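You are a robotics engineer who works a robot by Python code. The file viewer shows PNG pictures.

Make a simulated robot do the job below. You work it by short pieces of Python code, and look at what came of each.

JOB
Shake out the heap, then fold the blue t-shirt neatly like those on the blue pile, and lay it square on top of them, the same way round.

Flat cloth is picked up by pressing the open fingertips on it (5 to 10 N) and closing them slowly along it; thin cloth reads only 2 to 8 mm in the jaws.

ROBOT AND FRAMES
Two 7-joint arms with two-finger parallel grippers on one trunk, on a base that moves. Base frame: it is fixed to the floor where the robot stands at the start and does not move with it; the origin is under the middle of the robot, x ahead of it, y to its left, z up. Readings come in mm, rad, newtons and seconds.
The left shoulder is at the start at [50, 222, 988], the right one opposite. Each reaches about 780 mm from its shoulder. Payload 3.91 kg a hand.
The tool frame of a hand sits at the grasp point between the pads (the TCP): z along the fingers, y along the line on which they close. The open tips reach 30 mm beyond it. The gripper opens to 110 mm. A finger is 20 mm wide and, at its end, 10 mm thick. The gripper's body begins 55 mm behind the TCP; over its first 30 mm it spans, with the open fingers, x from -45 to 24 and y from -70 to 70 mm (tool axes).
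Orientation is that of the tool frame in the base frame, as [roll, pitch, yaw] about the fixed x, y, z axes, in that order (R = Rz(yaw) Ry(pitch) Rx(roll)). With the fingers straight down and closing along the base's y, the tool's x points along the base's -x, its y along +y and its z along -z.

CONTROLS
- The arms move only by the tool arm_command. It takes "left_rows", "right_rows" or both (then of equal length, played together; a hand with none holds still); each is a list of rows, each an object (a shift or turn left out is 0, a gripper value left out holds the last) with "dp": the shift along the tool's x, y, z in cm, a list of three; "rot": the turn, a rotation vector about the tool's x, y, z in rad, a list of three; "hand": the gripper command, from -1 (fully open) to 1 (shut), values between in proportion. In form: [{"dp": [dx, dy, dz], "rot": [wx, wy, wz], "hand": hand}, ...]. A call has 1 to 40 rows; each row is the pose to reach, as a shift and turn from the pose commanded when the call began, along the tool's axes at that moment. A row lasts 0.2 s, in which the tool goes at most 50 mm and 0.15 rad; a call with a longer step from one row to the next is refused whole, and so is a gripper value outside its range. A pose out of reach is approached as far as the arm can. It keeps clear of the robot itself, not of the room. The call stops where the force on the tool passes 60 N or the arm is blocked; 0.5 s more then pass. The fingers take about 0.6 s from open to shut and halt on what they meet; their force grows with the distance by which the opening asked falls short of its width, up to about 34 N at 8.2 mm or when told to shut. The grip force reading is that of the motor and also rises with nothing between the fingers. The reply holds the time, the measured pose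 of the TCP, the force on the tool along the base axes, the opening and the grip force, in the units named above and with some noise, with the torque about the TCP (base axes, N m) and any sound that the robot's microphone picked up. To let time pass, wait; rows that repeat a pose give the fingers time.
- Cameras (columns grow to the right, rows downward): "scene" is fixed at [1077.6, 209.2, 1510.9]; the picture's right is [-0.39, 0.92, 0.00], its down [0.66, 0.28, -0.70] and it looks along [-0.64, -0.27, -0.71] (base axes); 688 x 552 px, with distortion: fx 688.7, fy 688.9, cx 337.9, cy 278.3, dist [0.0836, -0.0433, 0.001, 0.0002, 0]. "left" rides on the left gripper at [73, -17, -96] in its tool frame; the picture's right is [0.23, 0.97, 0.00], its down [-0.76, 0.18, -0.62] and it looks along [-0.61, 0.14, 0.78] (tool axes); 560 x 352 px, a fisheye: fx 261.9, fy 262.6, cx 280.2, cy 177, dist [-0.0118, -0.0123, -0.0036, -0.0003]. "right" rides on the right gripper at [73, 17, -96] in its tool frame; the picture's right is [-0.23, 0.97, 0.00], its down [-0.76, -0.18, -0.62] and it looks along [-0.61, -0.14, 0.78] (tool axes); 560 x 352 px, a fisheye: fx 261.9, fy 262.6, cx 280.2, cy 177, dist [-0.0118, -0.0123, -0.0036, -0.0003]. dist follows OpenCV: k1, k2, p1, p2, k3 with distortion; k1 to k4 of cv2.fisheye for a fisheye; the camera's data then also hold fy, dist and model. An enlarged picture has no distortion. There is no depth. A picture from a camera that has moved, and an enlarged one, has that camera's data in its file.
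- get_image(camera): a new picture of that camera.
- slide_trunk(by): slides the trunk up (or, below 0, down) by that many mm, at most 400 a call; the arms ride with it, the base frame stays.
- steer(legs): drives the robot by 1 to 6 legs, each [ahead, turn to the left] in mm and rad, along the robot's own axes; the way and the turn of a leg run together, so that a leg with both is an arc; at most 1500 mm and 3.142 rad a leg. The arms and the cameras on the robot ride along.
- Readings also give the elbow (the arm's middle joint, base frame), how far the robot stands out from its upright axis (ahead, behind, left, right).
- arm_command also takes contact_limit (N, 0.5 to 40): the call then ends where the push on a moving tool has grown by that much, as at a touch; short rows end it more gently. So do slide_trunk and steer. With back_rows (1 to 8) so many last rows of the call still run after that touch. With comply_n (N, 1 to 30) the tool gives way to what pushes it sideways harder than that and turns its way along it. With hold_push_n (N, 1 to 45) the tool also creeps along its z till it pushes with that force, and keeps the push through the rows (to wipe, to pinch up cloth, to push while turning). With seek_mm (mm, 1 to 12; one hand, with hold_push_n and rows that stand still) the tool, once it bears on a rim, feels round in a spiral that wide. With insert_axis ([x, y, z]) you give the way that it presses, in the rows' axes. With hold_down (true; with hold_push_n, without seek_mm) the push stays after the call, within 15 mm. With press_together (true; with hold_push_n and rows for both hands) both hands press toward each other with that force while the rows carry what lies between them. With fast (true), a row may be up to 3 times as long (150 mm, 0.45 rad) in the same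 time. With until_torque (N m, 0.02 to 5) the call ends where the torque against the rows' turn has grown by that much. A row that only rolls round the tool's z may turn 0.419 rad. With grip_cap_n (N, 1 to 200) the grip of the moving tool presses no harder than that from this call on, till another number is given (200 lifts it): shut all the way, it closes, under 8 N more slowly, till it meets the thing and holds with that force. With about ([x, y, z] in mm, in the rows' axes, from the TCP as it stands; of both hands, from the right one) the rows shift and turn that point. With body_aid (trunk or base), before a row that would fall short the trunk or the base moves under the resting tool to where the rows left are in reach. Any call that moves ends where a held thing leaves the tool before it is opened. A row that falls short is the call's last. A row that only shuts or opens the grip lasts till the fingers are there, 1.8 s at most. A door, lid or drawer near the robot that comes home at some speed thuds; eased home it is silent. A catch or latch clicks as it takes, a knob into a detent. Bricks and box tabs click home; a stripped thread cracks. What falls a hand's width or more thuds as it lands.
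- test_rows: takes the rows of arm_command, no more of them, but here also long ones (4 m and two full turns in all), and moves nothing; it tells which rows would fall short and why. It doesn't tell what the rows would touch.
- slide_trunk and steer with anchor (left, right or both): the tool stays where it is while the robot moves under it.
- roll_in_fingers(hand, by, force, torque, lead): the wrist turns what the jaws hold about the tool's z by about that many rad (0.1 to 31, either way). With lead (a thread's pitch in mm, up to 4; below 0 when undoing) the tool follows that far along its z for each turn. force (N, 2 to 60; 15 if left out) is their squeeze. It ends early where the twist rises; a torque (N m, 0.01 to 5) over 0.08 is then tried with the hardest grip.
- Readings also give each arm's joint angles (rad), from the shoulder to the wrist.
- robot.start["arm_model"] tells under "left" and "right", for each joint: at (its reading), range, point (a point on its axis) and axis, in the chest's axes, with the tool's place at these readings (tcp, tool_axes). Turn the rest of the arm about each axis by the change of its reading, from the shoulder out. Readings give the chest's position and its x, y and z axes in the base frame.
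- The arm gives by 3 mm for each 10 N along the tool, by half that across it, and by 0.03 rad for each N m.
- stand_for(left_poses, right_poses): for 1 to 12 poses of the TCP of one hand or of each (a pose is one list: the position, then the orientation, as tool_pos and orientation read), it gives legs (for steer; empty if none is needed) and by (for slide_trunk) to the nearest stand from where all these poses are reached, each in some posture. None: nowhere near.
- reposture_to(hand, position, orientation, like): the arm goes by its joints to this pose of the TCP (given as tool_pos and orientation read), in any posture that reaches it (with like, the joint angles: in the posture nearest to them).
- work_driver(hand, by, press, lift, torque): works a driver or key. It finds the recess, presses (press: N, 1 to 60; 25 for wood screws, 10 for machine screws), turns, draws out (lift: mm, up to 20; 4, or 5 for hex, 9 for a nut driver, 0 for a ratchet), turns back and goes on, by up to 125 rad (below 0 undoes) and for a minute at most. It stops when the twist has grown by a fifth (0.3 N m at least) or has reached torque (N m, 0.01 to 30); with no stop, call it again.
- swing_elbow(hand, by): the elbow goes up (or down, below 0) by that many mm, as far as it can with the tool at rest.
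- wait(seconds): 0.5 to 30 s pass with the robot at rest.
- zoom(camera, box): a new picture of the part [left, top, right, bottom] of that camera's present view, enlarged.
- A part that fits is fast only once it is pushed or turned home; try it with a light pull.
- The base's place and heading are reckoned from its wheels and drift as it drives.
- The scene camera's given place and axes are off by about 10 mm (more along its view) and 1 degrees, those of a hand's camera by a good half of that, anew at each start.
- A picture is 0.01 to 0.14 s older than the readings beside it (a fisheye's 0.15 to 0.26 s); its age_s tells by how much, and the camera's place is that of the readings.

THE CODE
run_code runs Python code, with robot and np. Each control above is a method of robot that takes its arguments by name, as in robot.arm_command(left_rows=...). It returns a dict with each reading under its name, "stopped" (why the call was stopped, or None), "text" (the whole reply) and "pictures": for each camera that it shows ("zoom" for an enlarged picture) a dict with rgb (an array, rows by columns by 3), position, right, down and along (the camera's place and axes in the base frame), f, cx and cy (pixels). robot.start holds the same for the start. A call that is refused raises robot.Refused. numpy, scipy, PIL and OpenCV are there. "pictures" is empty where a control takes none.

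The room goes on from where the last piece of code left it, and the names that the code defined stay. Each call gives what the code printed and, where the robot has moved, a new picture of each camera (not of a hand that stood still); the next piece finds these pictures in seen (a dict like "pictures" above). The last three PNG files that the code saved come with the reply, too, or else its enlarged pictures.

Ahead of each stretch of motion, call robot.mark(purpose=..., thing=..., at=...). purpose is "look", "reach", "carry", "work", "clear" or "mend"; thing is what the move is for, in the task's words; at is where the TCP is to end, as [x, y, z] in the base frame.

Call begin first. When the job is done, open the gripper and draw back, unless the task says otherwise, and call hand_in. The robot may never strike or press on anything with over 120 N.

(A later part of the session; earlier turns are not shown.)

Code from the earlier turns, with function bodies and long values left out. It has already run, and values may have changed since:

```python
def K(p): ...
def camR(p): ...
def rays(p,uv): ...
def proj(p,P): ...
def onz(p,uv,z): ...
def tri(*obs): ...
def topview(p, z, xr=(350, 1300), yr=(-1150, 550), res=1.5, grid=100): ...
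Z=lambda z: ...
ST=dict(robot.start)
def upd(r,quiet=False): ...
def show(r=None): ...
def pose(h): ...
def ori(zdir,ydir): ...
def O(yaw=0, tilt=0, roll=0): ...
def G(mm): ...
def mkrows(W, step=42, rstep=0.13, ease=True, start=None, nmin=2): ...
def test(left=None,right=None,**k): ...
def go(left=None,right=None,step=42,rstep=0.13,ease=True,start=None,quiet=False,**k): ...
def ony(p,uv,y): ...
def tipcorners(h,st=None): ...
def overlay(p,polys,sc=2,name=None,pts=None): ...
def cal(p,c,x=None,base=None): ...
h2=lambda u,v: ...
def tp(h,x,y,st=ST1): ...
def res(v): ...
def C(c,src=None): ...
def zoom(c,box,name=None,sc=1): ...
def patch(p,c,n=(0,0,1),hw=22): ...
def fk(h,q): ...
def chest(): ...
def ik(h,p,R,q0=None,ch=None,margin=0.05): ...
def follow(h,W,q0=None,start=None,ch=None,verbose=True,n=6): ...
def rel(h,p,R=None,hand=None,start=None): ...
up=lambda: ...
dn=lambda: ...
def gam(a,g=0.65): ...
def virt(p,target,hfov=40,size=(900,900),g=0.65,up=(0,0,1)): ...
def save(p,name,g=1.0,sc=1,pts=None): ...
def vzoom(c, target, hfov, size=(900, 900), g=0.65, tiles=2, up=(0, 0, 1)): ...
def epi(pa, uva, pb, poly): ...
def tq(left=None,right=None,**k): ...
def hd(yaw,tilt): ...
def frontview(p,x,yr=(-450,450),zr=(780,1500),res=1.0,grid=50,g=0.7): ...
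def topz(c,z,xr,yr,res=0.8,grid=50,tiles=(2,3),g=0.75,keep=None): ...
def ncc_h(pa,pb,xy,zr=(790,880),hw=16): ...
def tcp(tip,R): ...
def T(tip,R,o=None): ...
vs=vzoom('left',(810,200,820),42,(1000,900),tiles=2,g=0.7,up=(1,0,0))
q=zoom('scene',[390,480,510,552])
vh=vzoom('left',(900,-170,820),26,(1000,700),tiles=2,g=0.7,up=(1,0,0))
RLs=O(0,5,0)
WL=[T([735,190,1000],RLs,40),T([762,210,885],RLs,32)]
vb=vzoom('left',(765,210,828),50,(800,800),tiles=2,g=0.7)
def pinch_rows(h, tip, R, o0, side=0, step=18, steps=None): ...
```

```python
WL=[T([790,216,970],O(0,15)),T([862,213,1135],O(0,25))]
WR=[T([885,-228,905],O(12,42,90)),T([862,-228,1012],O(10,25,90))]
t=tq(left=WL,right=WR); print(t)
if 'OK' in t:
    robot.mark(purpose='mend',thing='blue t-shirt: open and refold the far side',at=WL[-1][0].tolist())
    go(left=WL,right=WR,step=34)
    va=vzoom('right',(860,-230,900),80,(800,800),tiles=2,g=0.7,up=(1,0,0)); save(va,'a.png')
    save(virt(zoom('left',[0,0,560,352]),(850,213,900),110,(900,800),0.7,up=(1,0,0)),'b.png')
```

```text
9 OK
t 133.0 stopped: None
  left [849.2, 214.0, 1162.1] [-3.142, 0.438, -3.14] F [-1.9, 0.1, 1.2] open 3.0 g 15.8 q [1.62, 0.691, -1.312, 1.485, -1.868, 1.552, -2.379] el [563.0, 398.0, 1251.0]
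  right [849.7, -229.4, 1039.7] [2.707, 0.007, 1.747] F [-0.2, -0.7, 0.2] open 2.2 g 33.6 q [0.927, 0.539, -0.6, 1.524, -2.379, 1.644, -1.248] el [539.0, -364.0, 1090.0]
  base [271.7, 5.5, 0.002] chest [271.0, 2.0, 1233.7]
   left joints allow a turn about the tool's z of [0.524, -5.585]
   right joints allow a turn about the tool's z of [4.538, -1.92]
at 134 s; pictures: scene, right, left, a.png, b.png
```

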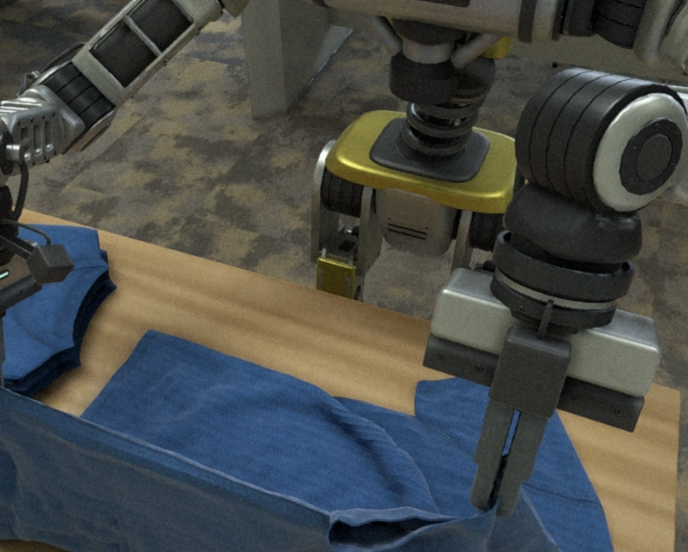

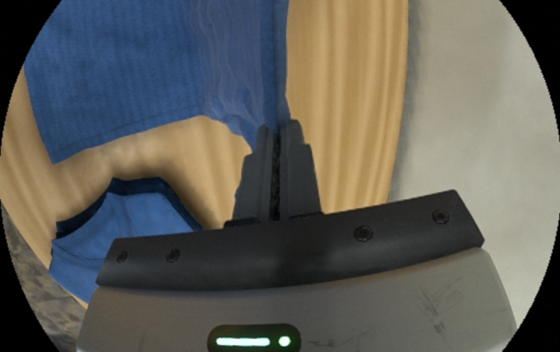

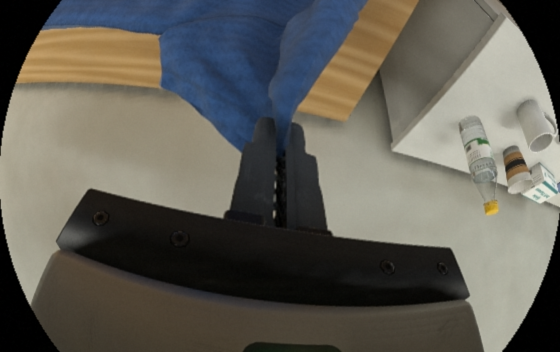

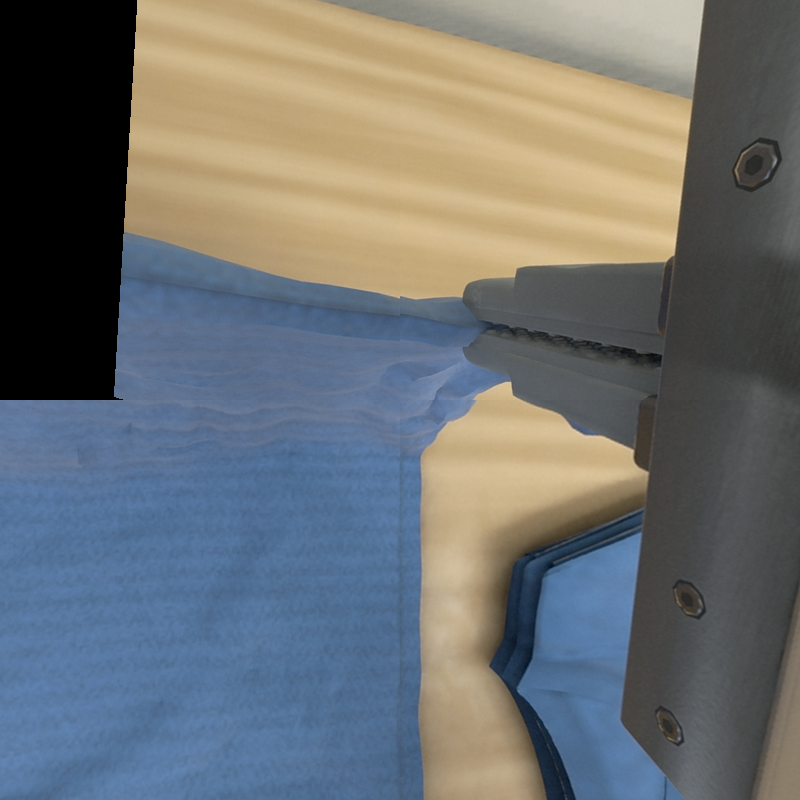

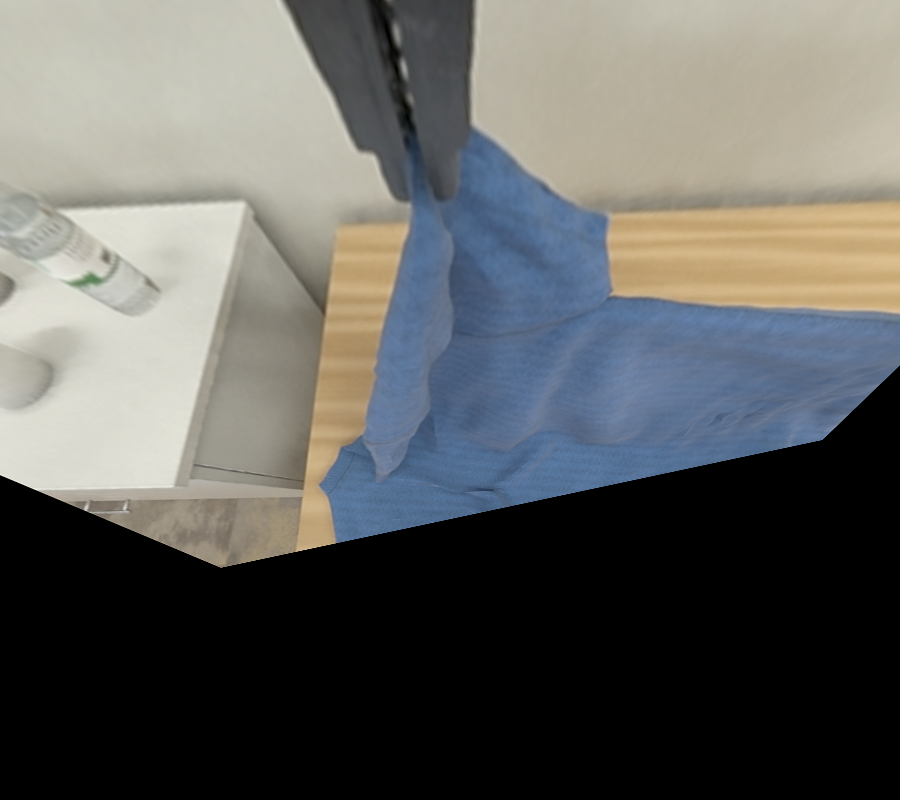

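```python
WL=[T([922,213,1083],O(0,32)),T([980,213,1023],O(0,40)),T([1028,213,972],O(0,47))]
WR=[T([922,-228,950],O(9,34,90)),T([975,-228,895],O(8,44,90)),T([1007,-228,858],O(8,51,90))]
t=tq(left=WL,right=WR); print(t)
if 'OK' in t:
    go(left=WL,right=WR,step=28)
    va=vzoom('right',(980,-230,820),80,(800,600),tiles=2,g=0.7); save(va,'a.png')
    save(virt(zoom('left',[0,0,560,352]),(1020,213,880),120,(1000,700),0.7),'b.png')
    sc=cal(robot.get_image(camera='scene')['pictures']['scene'],'scene'); topview(sc,805,xr=(380,1000),yr=(-400,450),res=0.9,grid=50).save('c.png')
```

```text
7 OK
t 137.0 stopped: None
  left [1005.7, 212.4, 991.9] [-3.138, 0.82, 3.142] F [-1.2, -0.7, 2.4] open 3.0 g 15.9 q [1.312, 0.361, -1.421, 0.78, -2.243, 0.716, -2.491] el [598.0, 311.0, 1163.0]
  right [983.6, -231.5, 876.2] [2.251, 0.002, 1.705] F [-0.2, 1.2, -1.3] open 2.2 g 34.6 q [0.897, 0.246, -0.656, 0.627, -2.517, 0.499, -1.538] el [558.0, -281.0, 1064.0]
  base [271.7, 5.5, 0.002] chest [271.0, 2.1, 1233.2]
   left joints allow a turn about the tool's z of [0.524, -5.934]
   right joints allow a turn about the tool's z of [4.887, -3.142]
at 138 s; pictures: scene, right, left, a.png, b.png, c.png
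```

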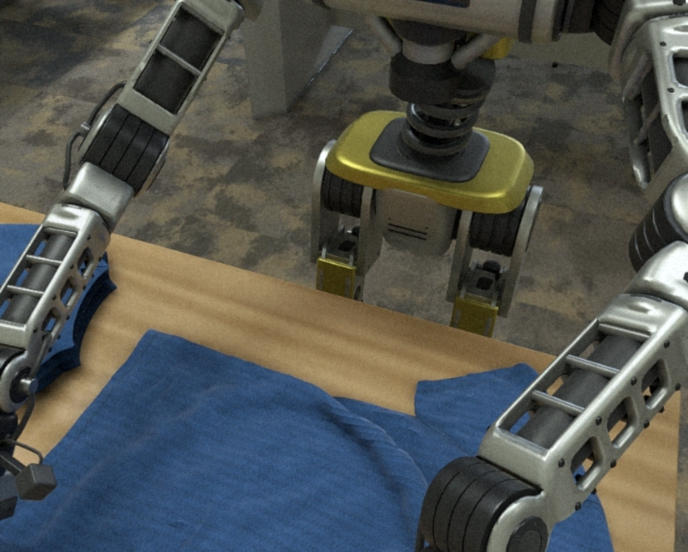

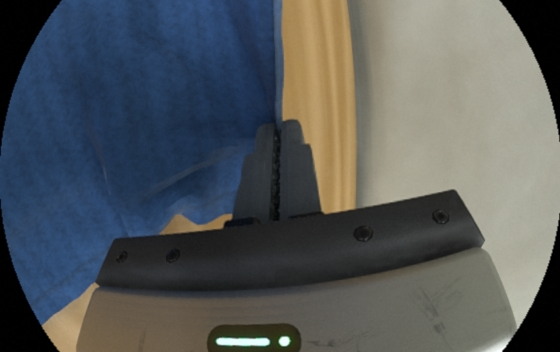

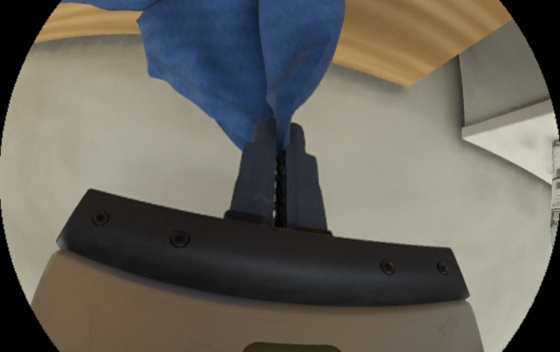

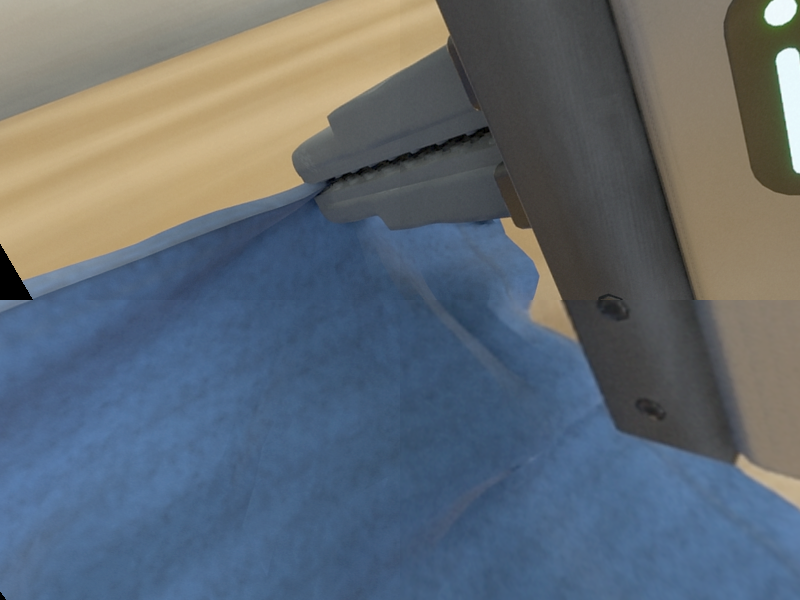

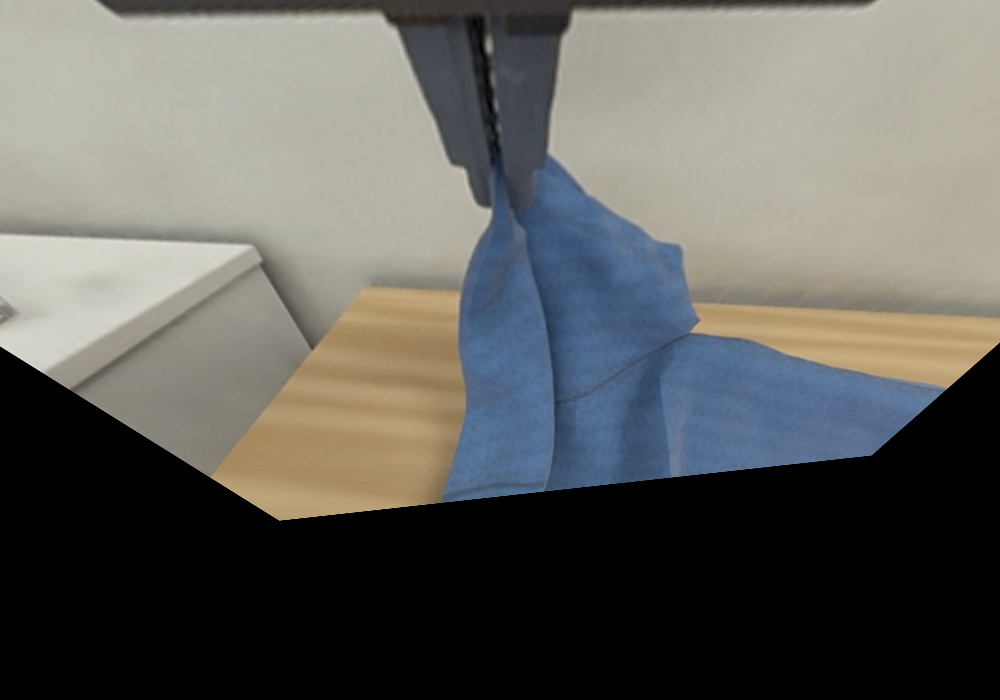

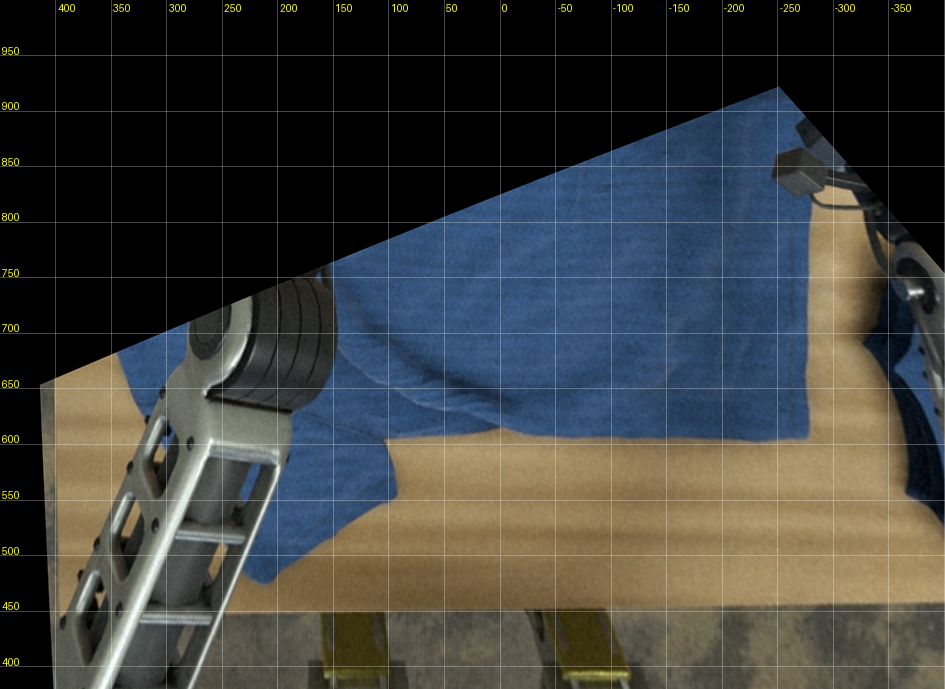

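```python
robot.mark(purpose='mend',thing='blue t-shirt: lay the far side out flat',at=[1075,213,890])
upd(robot.slide_trunk(by=-140,anchor='both'))
for xl,tl in((1100,68),(1092,66),(1085,64)):
    WL=[T([1062,213,930],O(0,57)),T([xl,213,878],O(0,tl))]
    WR=[T([1028,-228,838],O(8,53,90)),T([1042,-228,820],O(8,55,90))]
    t=tq(left=WL,right=WR); print(xl,t)
    if 'OK' in t: break
follow('left',WL); follow('right',WR)
```

```text
t 140.3 stopped: None
  left [1005.9, 212.6, 992.3] [-3.138, 0.82, -3.14] F [-0.4, -0.6, 3.7] open 3.0 g 15.4 q [1.534, 0.408, -1.363, 0.883, -2.124, 0.972, -2.576] el [602.0, 324.0, 1088.0]
  right [983.2, -230.5, 876.7] [2.253, 0.0, 1.705] F [0.3, -0.1, -2.5] open 2.2 g 33.9 q [0.958, 0.363, -0.583, 1.051, -2.59, 0.922, -1.395] el [561.0, -316.0, 946.0]
  base [271.7, 5.5, 0.002] chest [270.9, 2.1, 1094.7]
1100 4 left hand would fall short: row 4 (row 4: the arm is stretched; short by 4.0 mm and 0.017 rad; the last pose is in reach with the trunk moved by -50.0 mm; with body_aid t
1092 4 OK
    [ 1.43  0.35 -1.4   0.77 -2.31  0.68 -2.47] 0.0 el [ 605.  308. 1057.] wr [ 878.  213. 1050.]
    [ 1.32  0.15 -1.41  0.34 -2.42  0.3  -2.43] 0.0 el [ 610.  248. 1025.] wr [891. 213. 968.]
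    [ 0.99  0.31 -0.59  0.86 -2.57  0.77 -1.47] 0.0 el [ 570. -300.  952.] wr [ 854. -252.  970.]
    [ 1.02  0.26 -0.59  0.7  -2.54  0.63 -1.55] 0.0 el [ 577. -285.  956.] wr [ 864. -253.  946.]
at 140 s; pictures: scene
```

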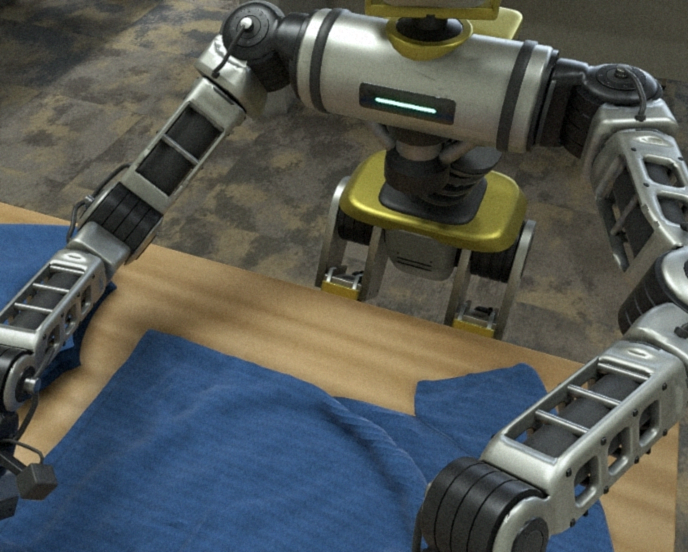

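```python
WR=[T([1028,-228,840],O(8,53,90)),T([1042,-228,826],O(8,55,90))]
rows=mkrows({'left':WL,'right':WR},step=26)
rows['left_rows']+=[dict(rows['left_rows'][-1],hand=G(30))]; rows['right_rows']+=[dict(rows['right_rows'][-1],hand=G(20))]
upd(robot.arm_command(**rows),True)
WL=[T([1075,213,940],O(0,60),34),((900,213,1040),O(0,30,-20),45),((770,200,1100),O(0,8,0),50)]
WR=[T([1035,-228,885],O(8,50,90),24),((900,-225,1010),O(5,28,60),40),((790,-200,1100),O(0,8,20),50)]
t=tq(left=WL,right=WR); print(t)
if 'OK' in t:
    robot.mark(purpose='clear',thing='blue t-shirt',at=[770,200,1100])
    go(left=WL,right=WR)
    topz('left',808,(640,1240),(-380,440),0.7).save('a.png')
```

```text
13 OK
t 146.6 stopped: None
  left [769.3, 200.0, 1099.1] [-3.142, 0.138, 3.141] F [0.0, -0.1, 1.9] open 50.7 g 0.0 q [1.874, 0.653, -1.381, 1.452, -1.47, 1.874, -2.311] el [558.0, 389.0, 1173.0]
  right [790.6, -200.2, 1099.7] [3.095, 0.131, 2.787] F [0.6, -2.0, 0.3] open 50.3 g 0.0 q [1.716, 0.562, -1.126, 1.337, -1.677, 2.007, -2.042] el [578.0, -364.0, 1140.9]
  base [271.7, 5.5, 0.002] chest [271.0, 2.1, 1094.8]
   left joints allow a turn about the tool's z of [0.698, -5.236]
   right joints allow a turn about the tool's z of [5.061, -0.873]
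at 147 s; pictures: scene, right, left, a.png
```

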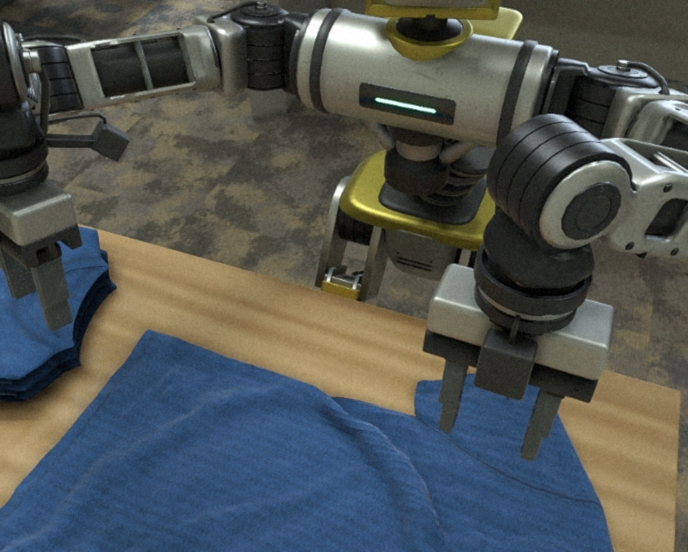

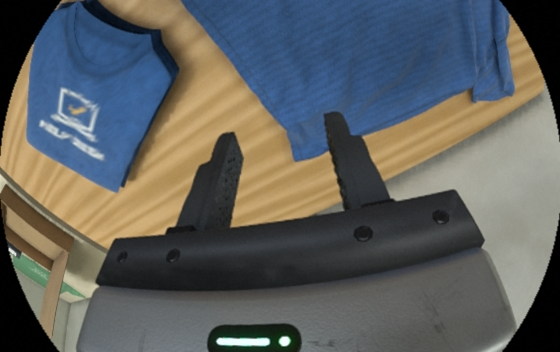

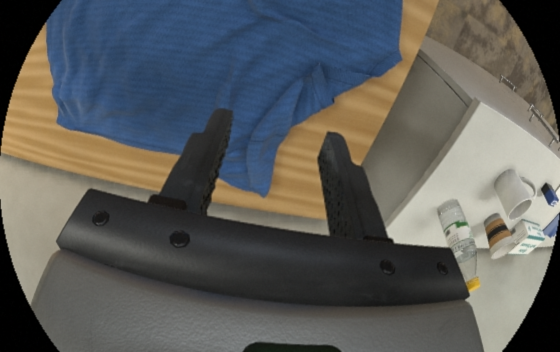

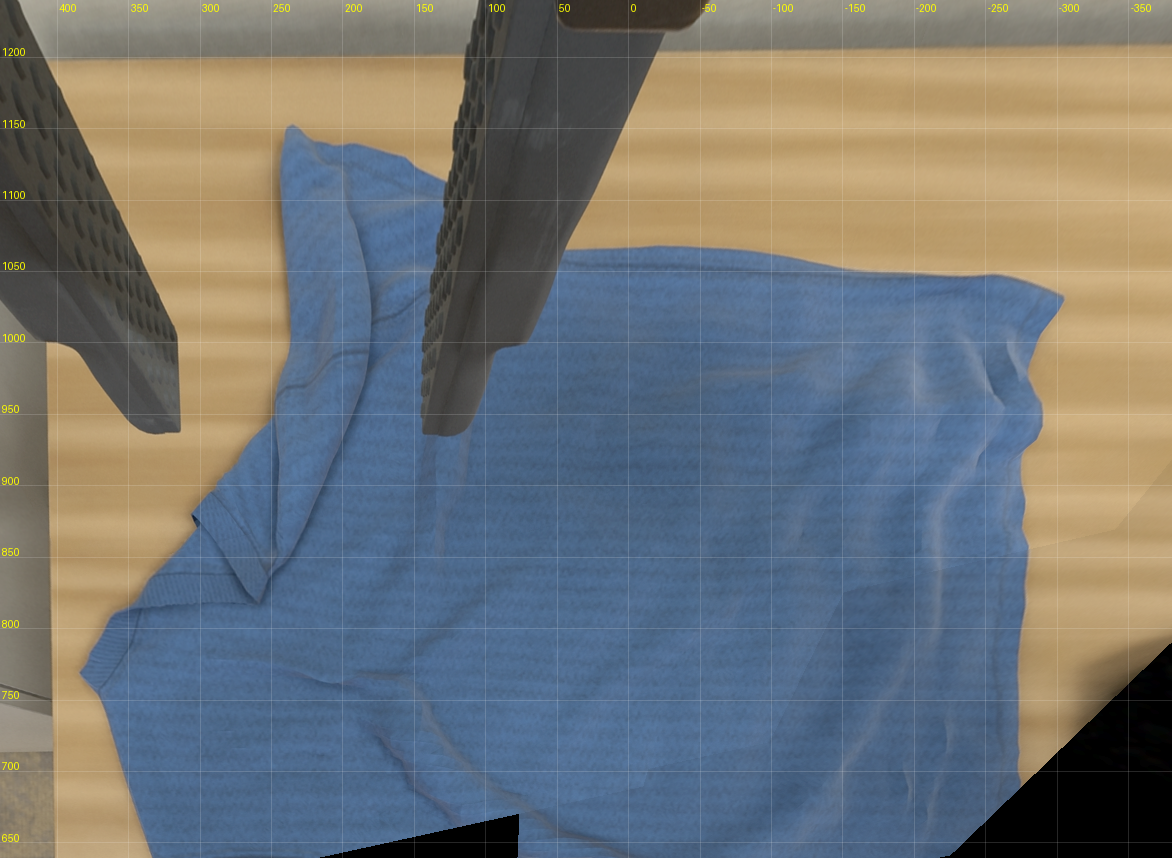

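```python
vs=vzoom('left',(930,230,812),50,(900,900),tiles=2,g=0.7,up=(1,0,0)); 
RLs=O(8,20,0)
WL=[T([890,203,950],RLs,46),T([930,207,872],RLs,46)]
print(tq(left=WL+[T([945,207,808],RLs)]))
robot.mark(purpose='mend',thing='far shoulder: turn it out',at=tcp([945,207,808],RLs).tolist())
go(left=WL)
vb=vzoom('left',(940,205,815),60,(900,900),tiles=2,g=0.7); save(vs,'a.png'); save(vb,'b.png')
```

```text
9 OK
t 148.7 stopped: None
  left [920.5, 205.5, 900.3] [3.141, 0.349, -3.004] F [-2.9, 0.7, 2.6] open 44.8 g 0.2 q [1.559, 0.431, -1.604, 0.979, -1.789, 1.267, -2.414] el [600.0, 330.0, 1089.0]
  right [790.6, -200.2, 1099.9] [3.095, 0.131, 2.787] F [0.4, -1.9, 1.0] open 50.3 g 0.0 q [1.717, 0.56, -1.124, 1.333, -1.677, 2.011, -2.042] el [578.0, -364.0, 1140.1]
  base [271.7, 5.5, 0.002] chest [271.0, 2.1, 1093.4]
   left joints allow a turn about the tool's z of [0.524, -5.585]
at 149 s; pictures: scene, left, a.png, b.png
```

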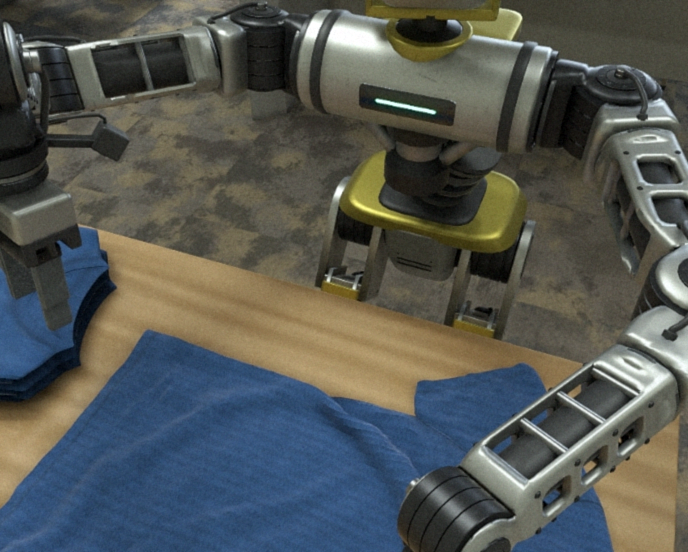

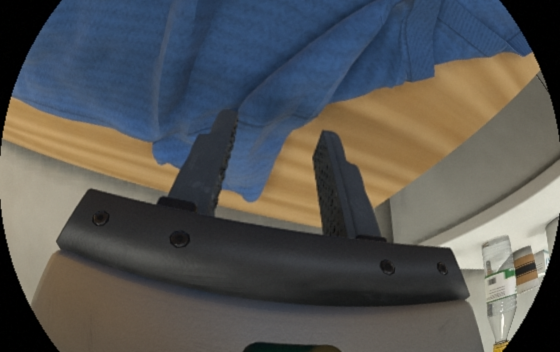

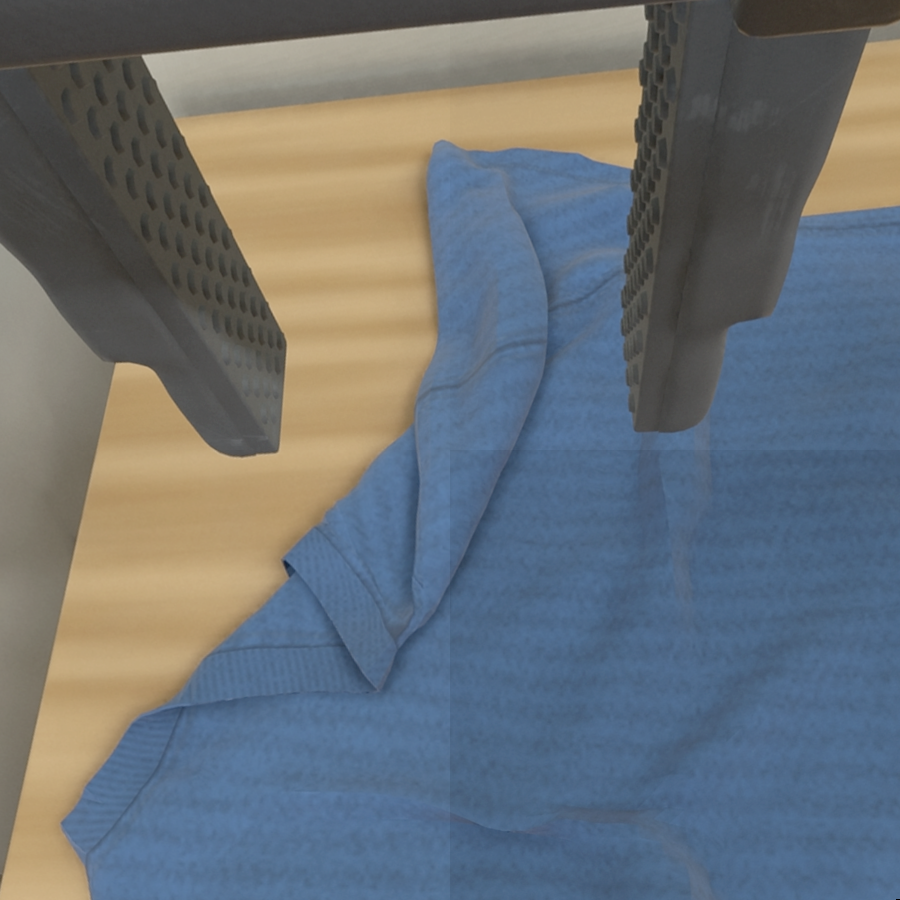

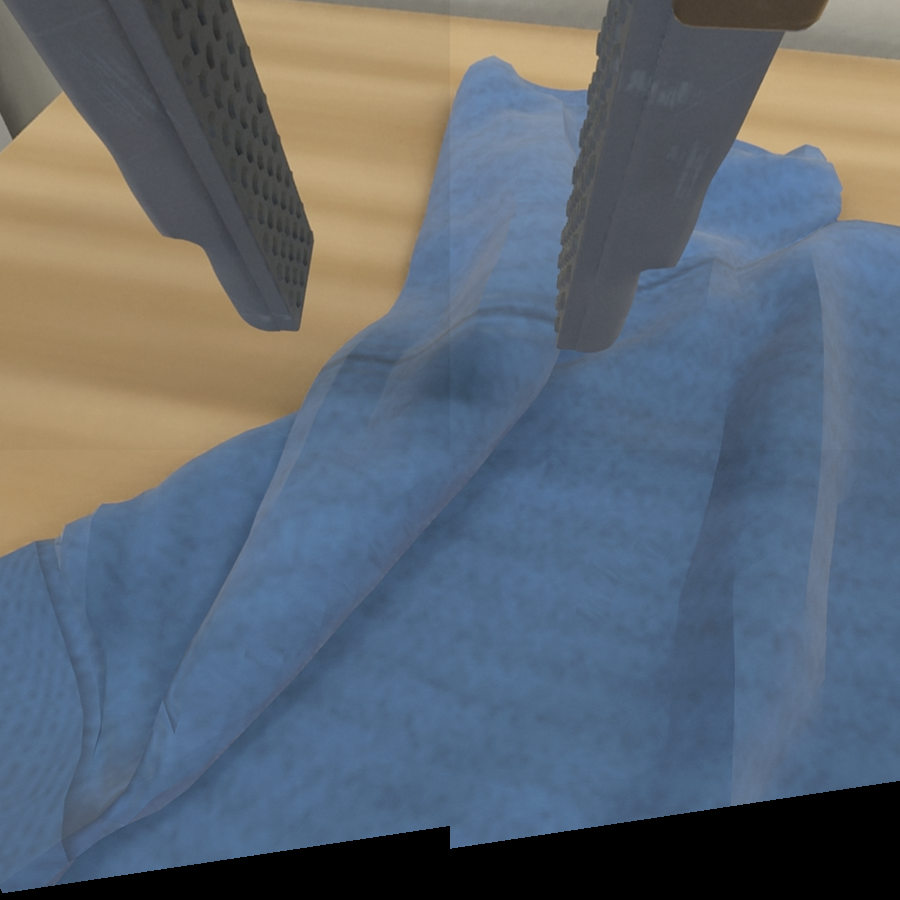

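```python
for n,a,b in(('crease',(335,357),(420,392)),('collar',(66,840),(397,645)),('pleat',(165,700),(414,577)),('sh',(560,323),(545,342)),('band',(38,541),(315,528)),('tip',(493,57),(441,141)),('armhole back',(650,283),(590,290))): print(n,tri((vb,a),(vs,b)))
e_s=[(545,342),(540,390),(520,440),(495,495),(465,560),(430,615),(397,650)]
for uv in[(520,415),(450,500),(380,580),(280,690)]: print(uv,epi(vb,uv,vs,e_s))
```

```text
crease (array([965.2, 244.1, 812.8]), [1.0, 1.0])
collar (array([838. , 253.7, 809. ]), [1.6, 1.6])
pleat (array([865.3, 245.6, 815. ]), [0.7, 0.7])
sh (array([974.7, 183.5, 830.6]), [0.6, 0.6])
band (array([893. , 291. , 813.6]), [1.0, 1.0])
tip (array([1145.3,  234.6,  813.3]), [0.6, 0.6])
armhole back (array([1030.6,  158.5,  802.2]), [1.1, 1.1])
(520, 415) (array([941.2, 188.8, 831.3]), 0.0, array([536., 400.]))
(450, 500) (array([915.2, 199.3, 830.4]), 0.0, array([515., 451.]))
(380, 580) (array([893.4, 208.5, 830.7]), 0.1, array([495., 495.]))
(280, 690) (array([867.3, 219.2, 833.1]), 0.1, array([470., 549.]))
at 149 s; pictures: none, as the robot has not moved
```

```python
RLs=O(-8,22,0)
rows=pinch_rows('left',[942,201,811],RLs,46,0,steps=[34,20])
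t=robot.test_rows(left_rows=rows)['text']; print(t)
upd(robot.arm_command(left_rows=rows))
if ST['left_opening']>1.0:
    robot.mark(purpose='mend',thing='far shoulder: turn it out',at=[985,345,850])
    go(left=[T([950,225,860],O(0,25)),T([965,280,880],O(8,30))],step=25)
```

```text
every row is in reach
t 151.6 stopped: None
  left [931.2, 203.0, 839.7] [3.138, 0.389, 3.002] F [-0.4, 0.0, 2.6] open 3.7 g 34.7 q [1.436, 0.424, -1.593, 0.904, -1.768, 1.072, -2.747] el [598.0, 328.0, 1056.0]
  right [790.6, -200.1, 1099.9] [3.095, 0.131, 2.787] F [0.3, -1.9, 0.9] open 50.3 g 0.0 q [1.717, 0.56, -1.124, 1.333, -1.677, 2.011, -2.042] el [578.0, -364.0, 1140.1]
  base [271.7, 5.5, 0.002] chest [270.9, 2.1, 1093.4]
   left_mean force [-0.42, 0.05, 2.75]
   right_mean force [0.36, -1.91, 0.96]
   left joints allow a turn about the tool's z of [0.175, -5.76]
t 153.3 stopped: None
  left [950.3, 278.2, 905.5] [3.142, 0.525, -3.002] F [-2.9, -0.5, 2.8] open 3.7 g 33.6 q [1.539, 0.555, -1.599, 0.97, -1.871, 1.082, -2.501] el [585.0, 363.0, 1085.0]
  right [790.7, -200.2, 1099.8] [3.095, 0.131, 2.787] F [0.3, -1.5, 0.9] open 50.3 g 0.0 q [1.717, 0.56, -1.124, 1.333, -1.677, 2.011, -2.042] el [578.0, -364.0, 1140.1]
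  base [271.7, 5.5, 0.002] chest [271.0, 2.0, 1093.4]
   left joints allow a turn about the tool's z of [0.524, -5.585]
at 153 s; pictures: scene, left
```

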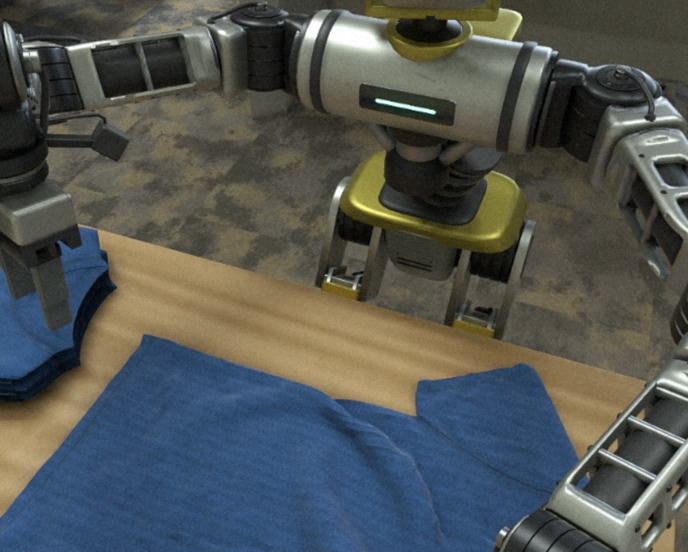

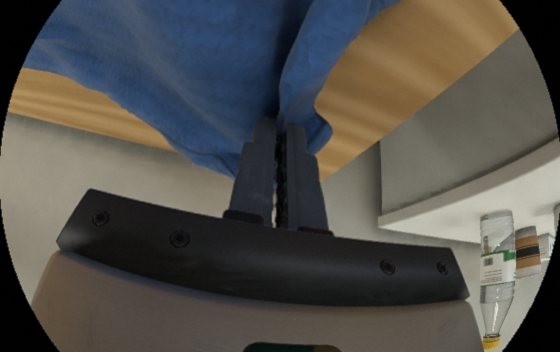

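```python
WL=[T([990,308,855],O(10,36)),T([1008,326,822],O(10,40))]
print(tq(left=WL)); go(left=WL,step=22)
topz('right',808,(640,1240),(-380,440),0.8).save('a.png')
save(virt(zoom('left',[0,0,560,352]),(1010,320,810),120,(1000,700),0.7),'b.png')
```

```text
4 OK
t 155.4 stopped: None
  left [988.3, 321.6, 844.8] [-3.134, 0.696, -2.962] F [-2.7, -1.8, 3.3] open 3.7 g 33.9 q [1.398, 0.496, -1.609, 0.726, -1.958, 0.757, -2.536] el [589.0, 347.9, 1046.0]
  right [790.6, -200.2, 1099.9] [3.095, 0.131, 2.787] F [1.2, -2.3, 0.6] open 50.3 g 0.1 q [1.717, 0.56, -1.124, 1.333, -1.677, 2.011, -2.042] el [578.0, -364.0, 1140.1]
  base [271.7, 5.5, 0.002] chest [270.9, 2.0, 1093.4]
   left joints allow a turn about the tool's z of [0.349, -5.76]
at 156 s; pictures: scene, left, a.png, b.png
```

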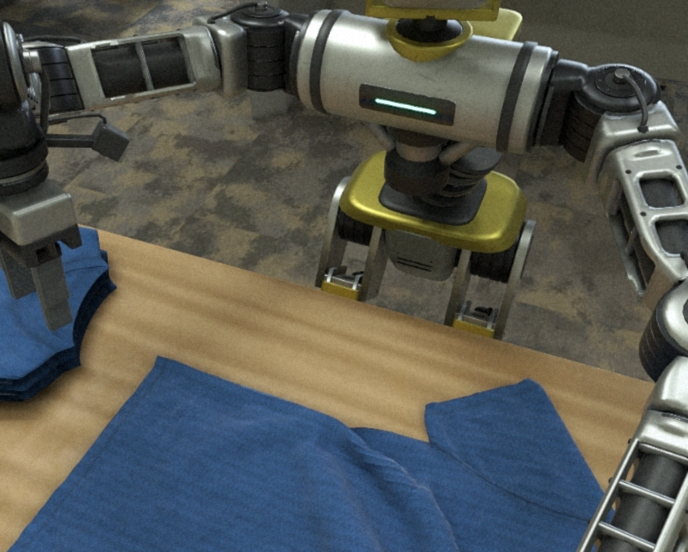

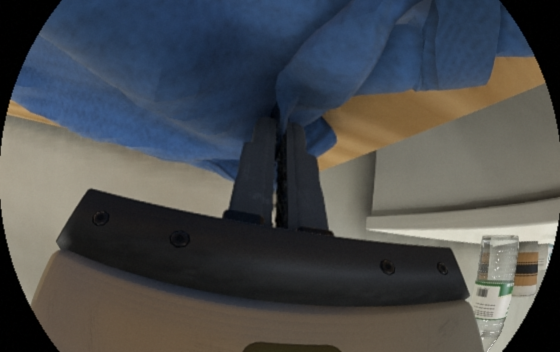

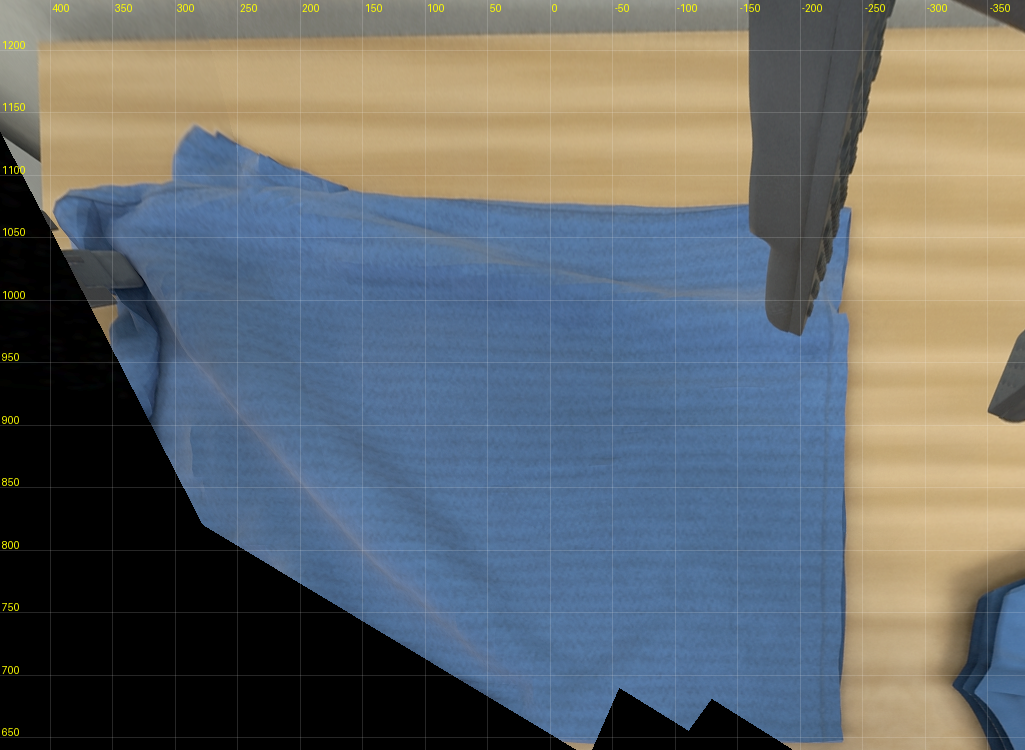

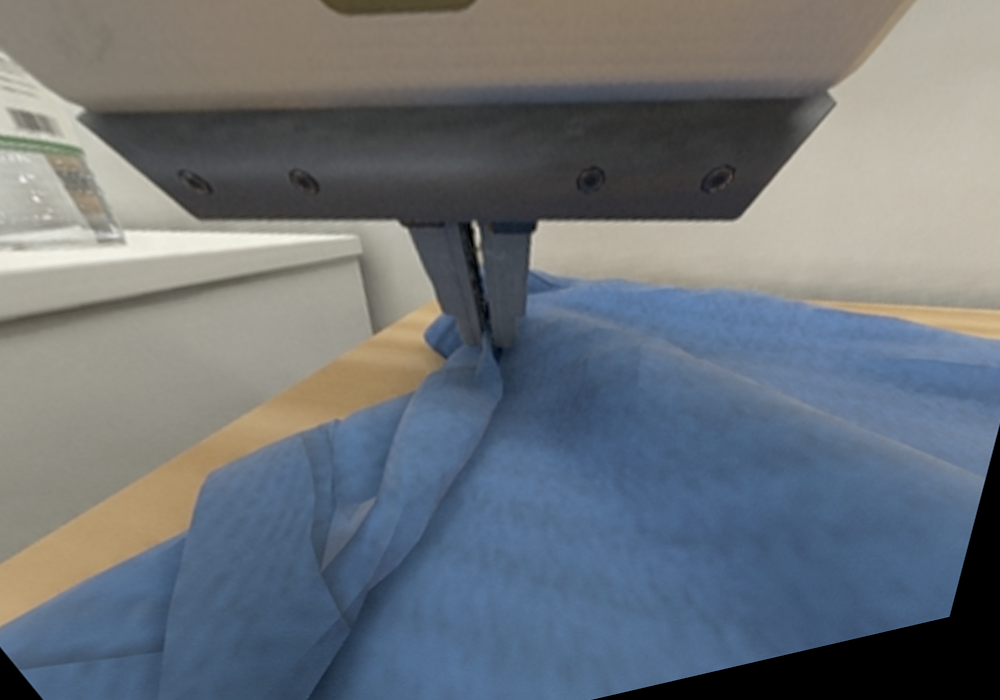

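```python
pl,Rl=pose('left')
WL=[(pl+[-15,0,55],O(10,36),34),((800,320,1000),O(15,15),45),((650,300,1020),O(20,0),48)]
WR=[((760,-205,1080),O(0,5,40),48),((700,-210,1030),O(0,0,70),46),((655,-212,980),O(0,0,90),44)]
t=tq(left=WL,right=WR); print(t)
if 'OK' in t:
    robot.mark(purpose='mend',thing='near shoulder and near hem corner of the blue t-shirt',at=[650,330,835])
    rows=mkrows({'left':WL,'right':WR})
    rows['left_rows']=[{'hand':G(34)}]+[dict(x,hand=min(x['hand'],G(34))) for x in rows['left_rows']]; rows['right_rows']=[{'dp':[0,0,0]}]+rows['right_rows']
    upd(robot.arm_command(**rows))
    topz('left',805,(540,1160),(-60,480),0.7,tiles=(2,2)).save('a.png')
    topz('right',805,(540,900),(-400,-60),0.6,tiles=(2,2)).save('b.png')
    sc=cal(robot.get_image(camera='scene')['pictures']['scene'],'scene'); topview(sc,805,xr=(380,1000),yr=(-400,450),res=0.9,grid=50).save('c.png')
```

```text
13 OK
t 159.1 stopped: None
  left [650.0, 299.9, 1020.4] [3.136, 0.0, -2.789] F [-2.0, -1.2, 2.3] open 46.6 g 0.1 q [1.85, 1.175, -1.497, 1.97, -1.339, 1.836, -1.957] el [449.0, 491.0, 1132.0]
  right [654.1, -211.8, 980.0] [3.14, -0.002, 1.572] F [0.5, -2.8, -0.2] open 44.0 g 0.0 q [1.798, 0.969, -1.573, 2.035, -1.372, 1.676, -0.497] el [501.0, -454.0, 1135.0]
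  base [271.7, 5.5, 0.002] chest [271.0, 2.1, 1093.7]
   left joints allow a turn about the tool's z of [1.047, -4.887]
   right joints allow a turn about the tool's z of [3.491, -2.443]
at 159 s; pictures: scene, right, left, a.png, b.png, c.png
```

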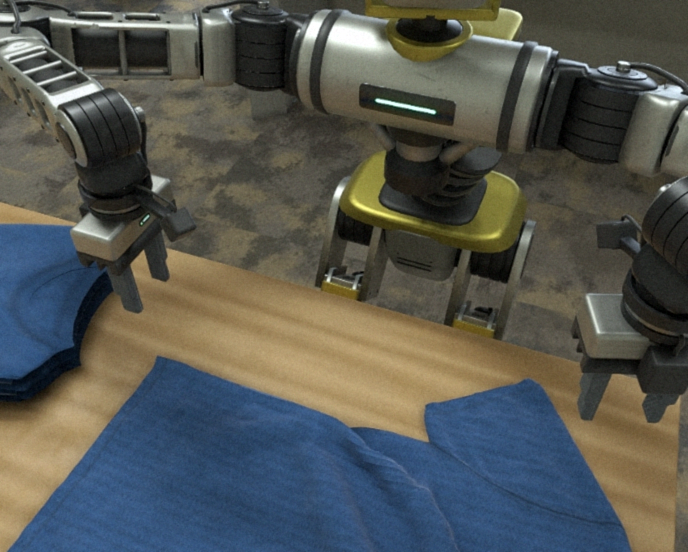

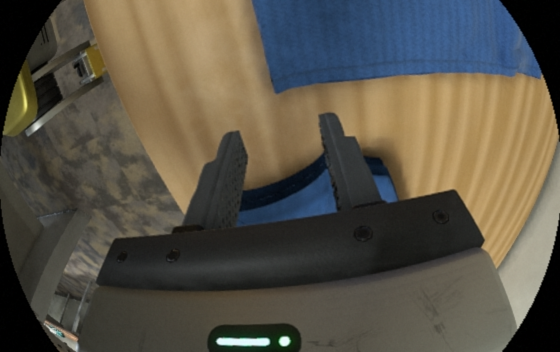

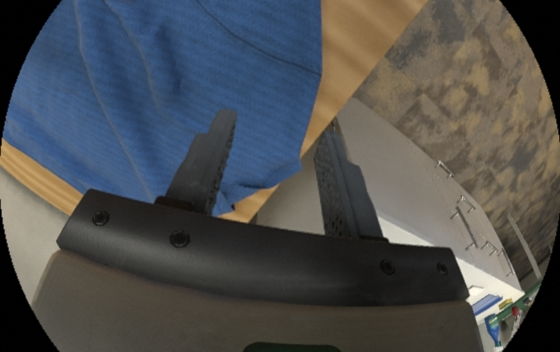

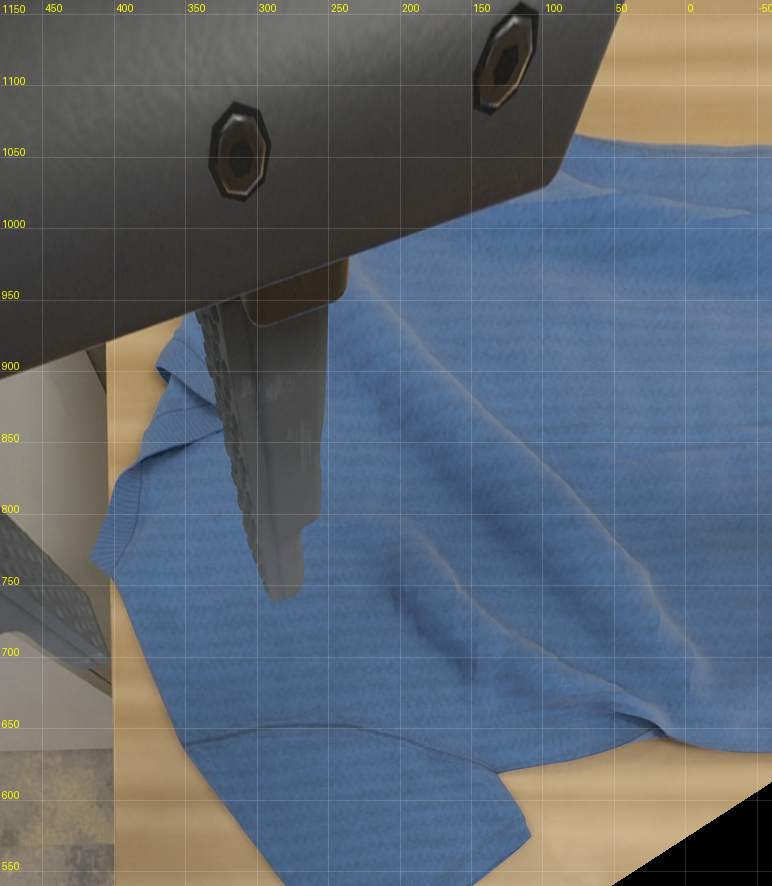

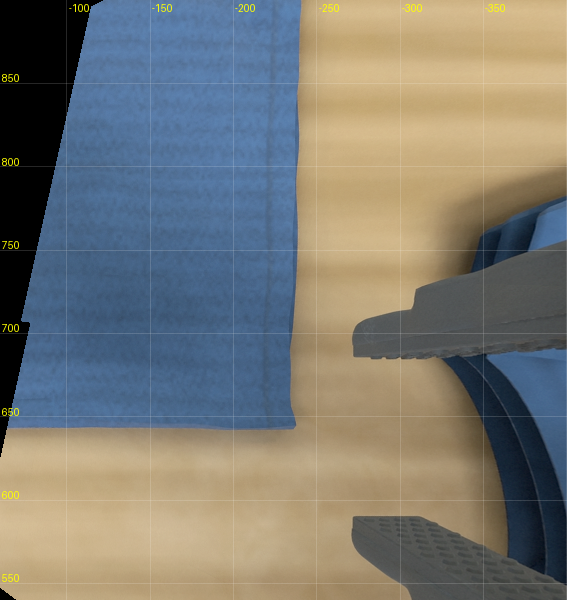

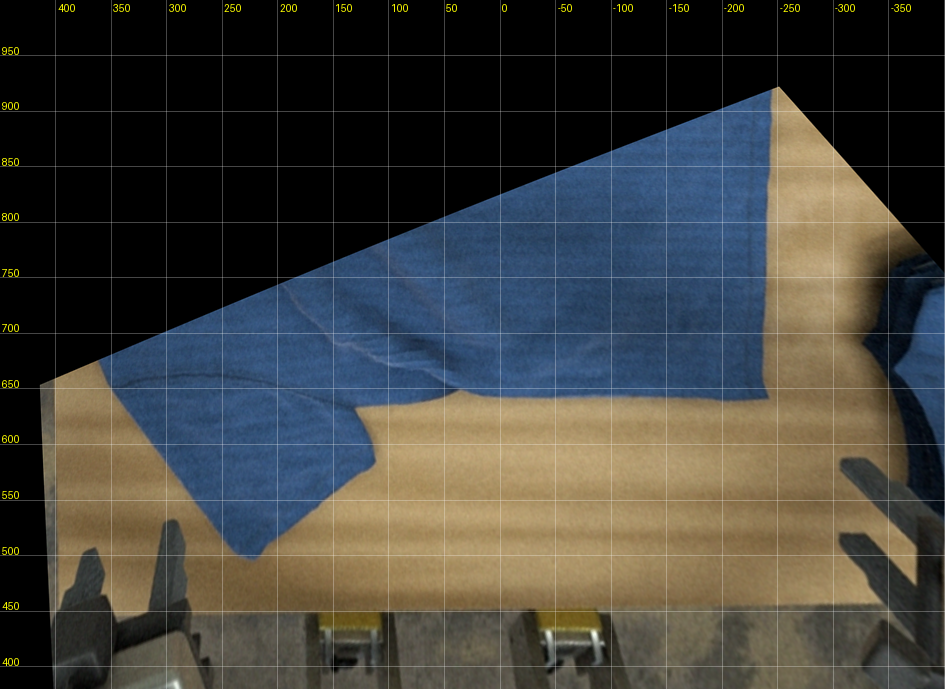

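```python
RL_=O(36,0,0); RR_=O(0,0,90)
tL=np.array([630,327,0.]); tR=np.array([655,-219,0.])
robot.mark(purpose='reach',thing='near shoulder and near hem corner of the blue t-shirt',at=[630,327,832])
go(left=[T(tL+[0,0,880],RL_,42),T(tL+[0,0,816],RL_,42)],right=[T(tR+[0,0,870],RR_,42),T(tR+[0,0,816],RR_,42)],quiet=True)
F0={h:np.array(ST[h+'_wrist_force']) for h in('left','right')}; print(F0)
r=go(left=[T(tL+[0,0,790],RL_)],right=[T(tR+[0,0,790],RR_)],step=3,ease=False,contact_limit=5)
```

```text
{'left': array([-1.7, -0.3,  2.6]), 'right': array([ 0.4, -2.5,  2.2])}
t 162.8 stopped: stopped in row 7 (left hand): the force on the tool changed by as much as was asked; the commanded pose now lies on the row's line, as far along as the tool got
  left [630.8, 326.6, 832.5] [-3.138, -0.002, -2.515] F [-1.3, -0.2, 3.9] open 43.7 g 0.2 q [1.459, 1.325, -1.698, 2.068, -1.705, 1.375, -1.754] el [413.0, 508.0, 1080.0]
  right [655.6, -219.2, 832.6] [3.14, 0.0, 1.566] F [0.0, -1.8, 1.3] open 44.0 g 0.0 q [1.527, 0.979, -1.766, 2.033, -1.7, 1.375, -0.497] el [502.0, -457.0, 1081.0]
  base [271.7, 5.5, 0.002] chest [270.9, 2.1, 1092.9]
   left joints allow a turn about the tool's z of [1.222, -4.712]
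   right joints allow a turn about the tool's z of [3.491, -2.443]
   stopped in row 7 (left hand) the force on the tool changed by as much as was asked; the commanded pose now lies on the row's line, as far along as the tool got
at 163 s; pictures: scene, right, left
```

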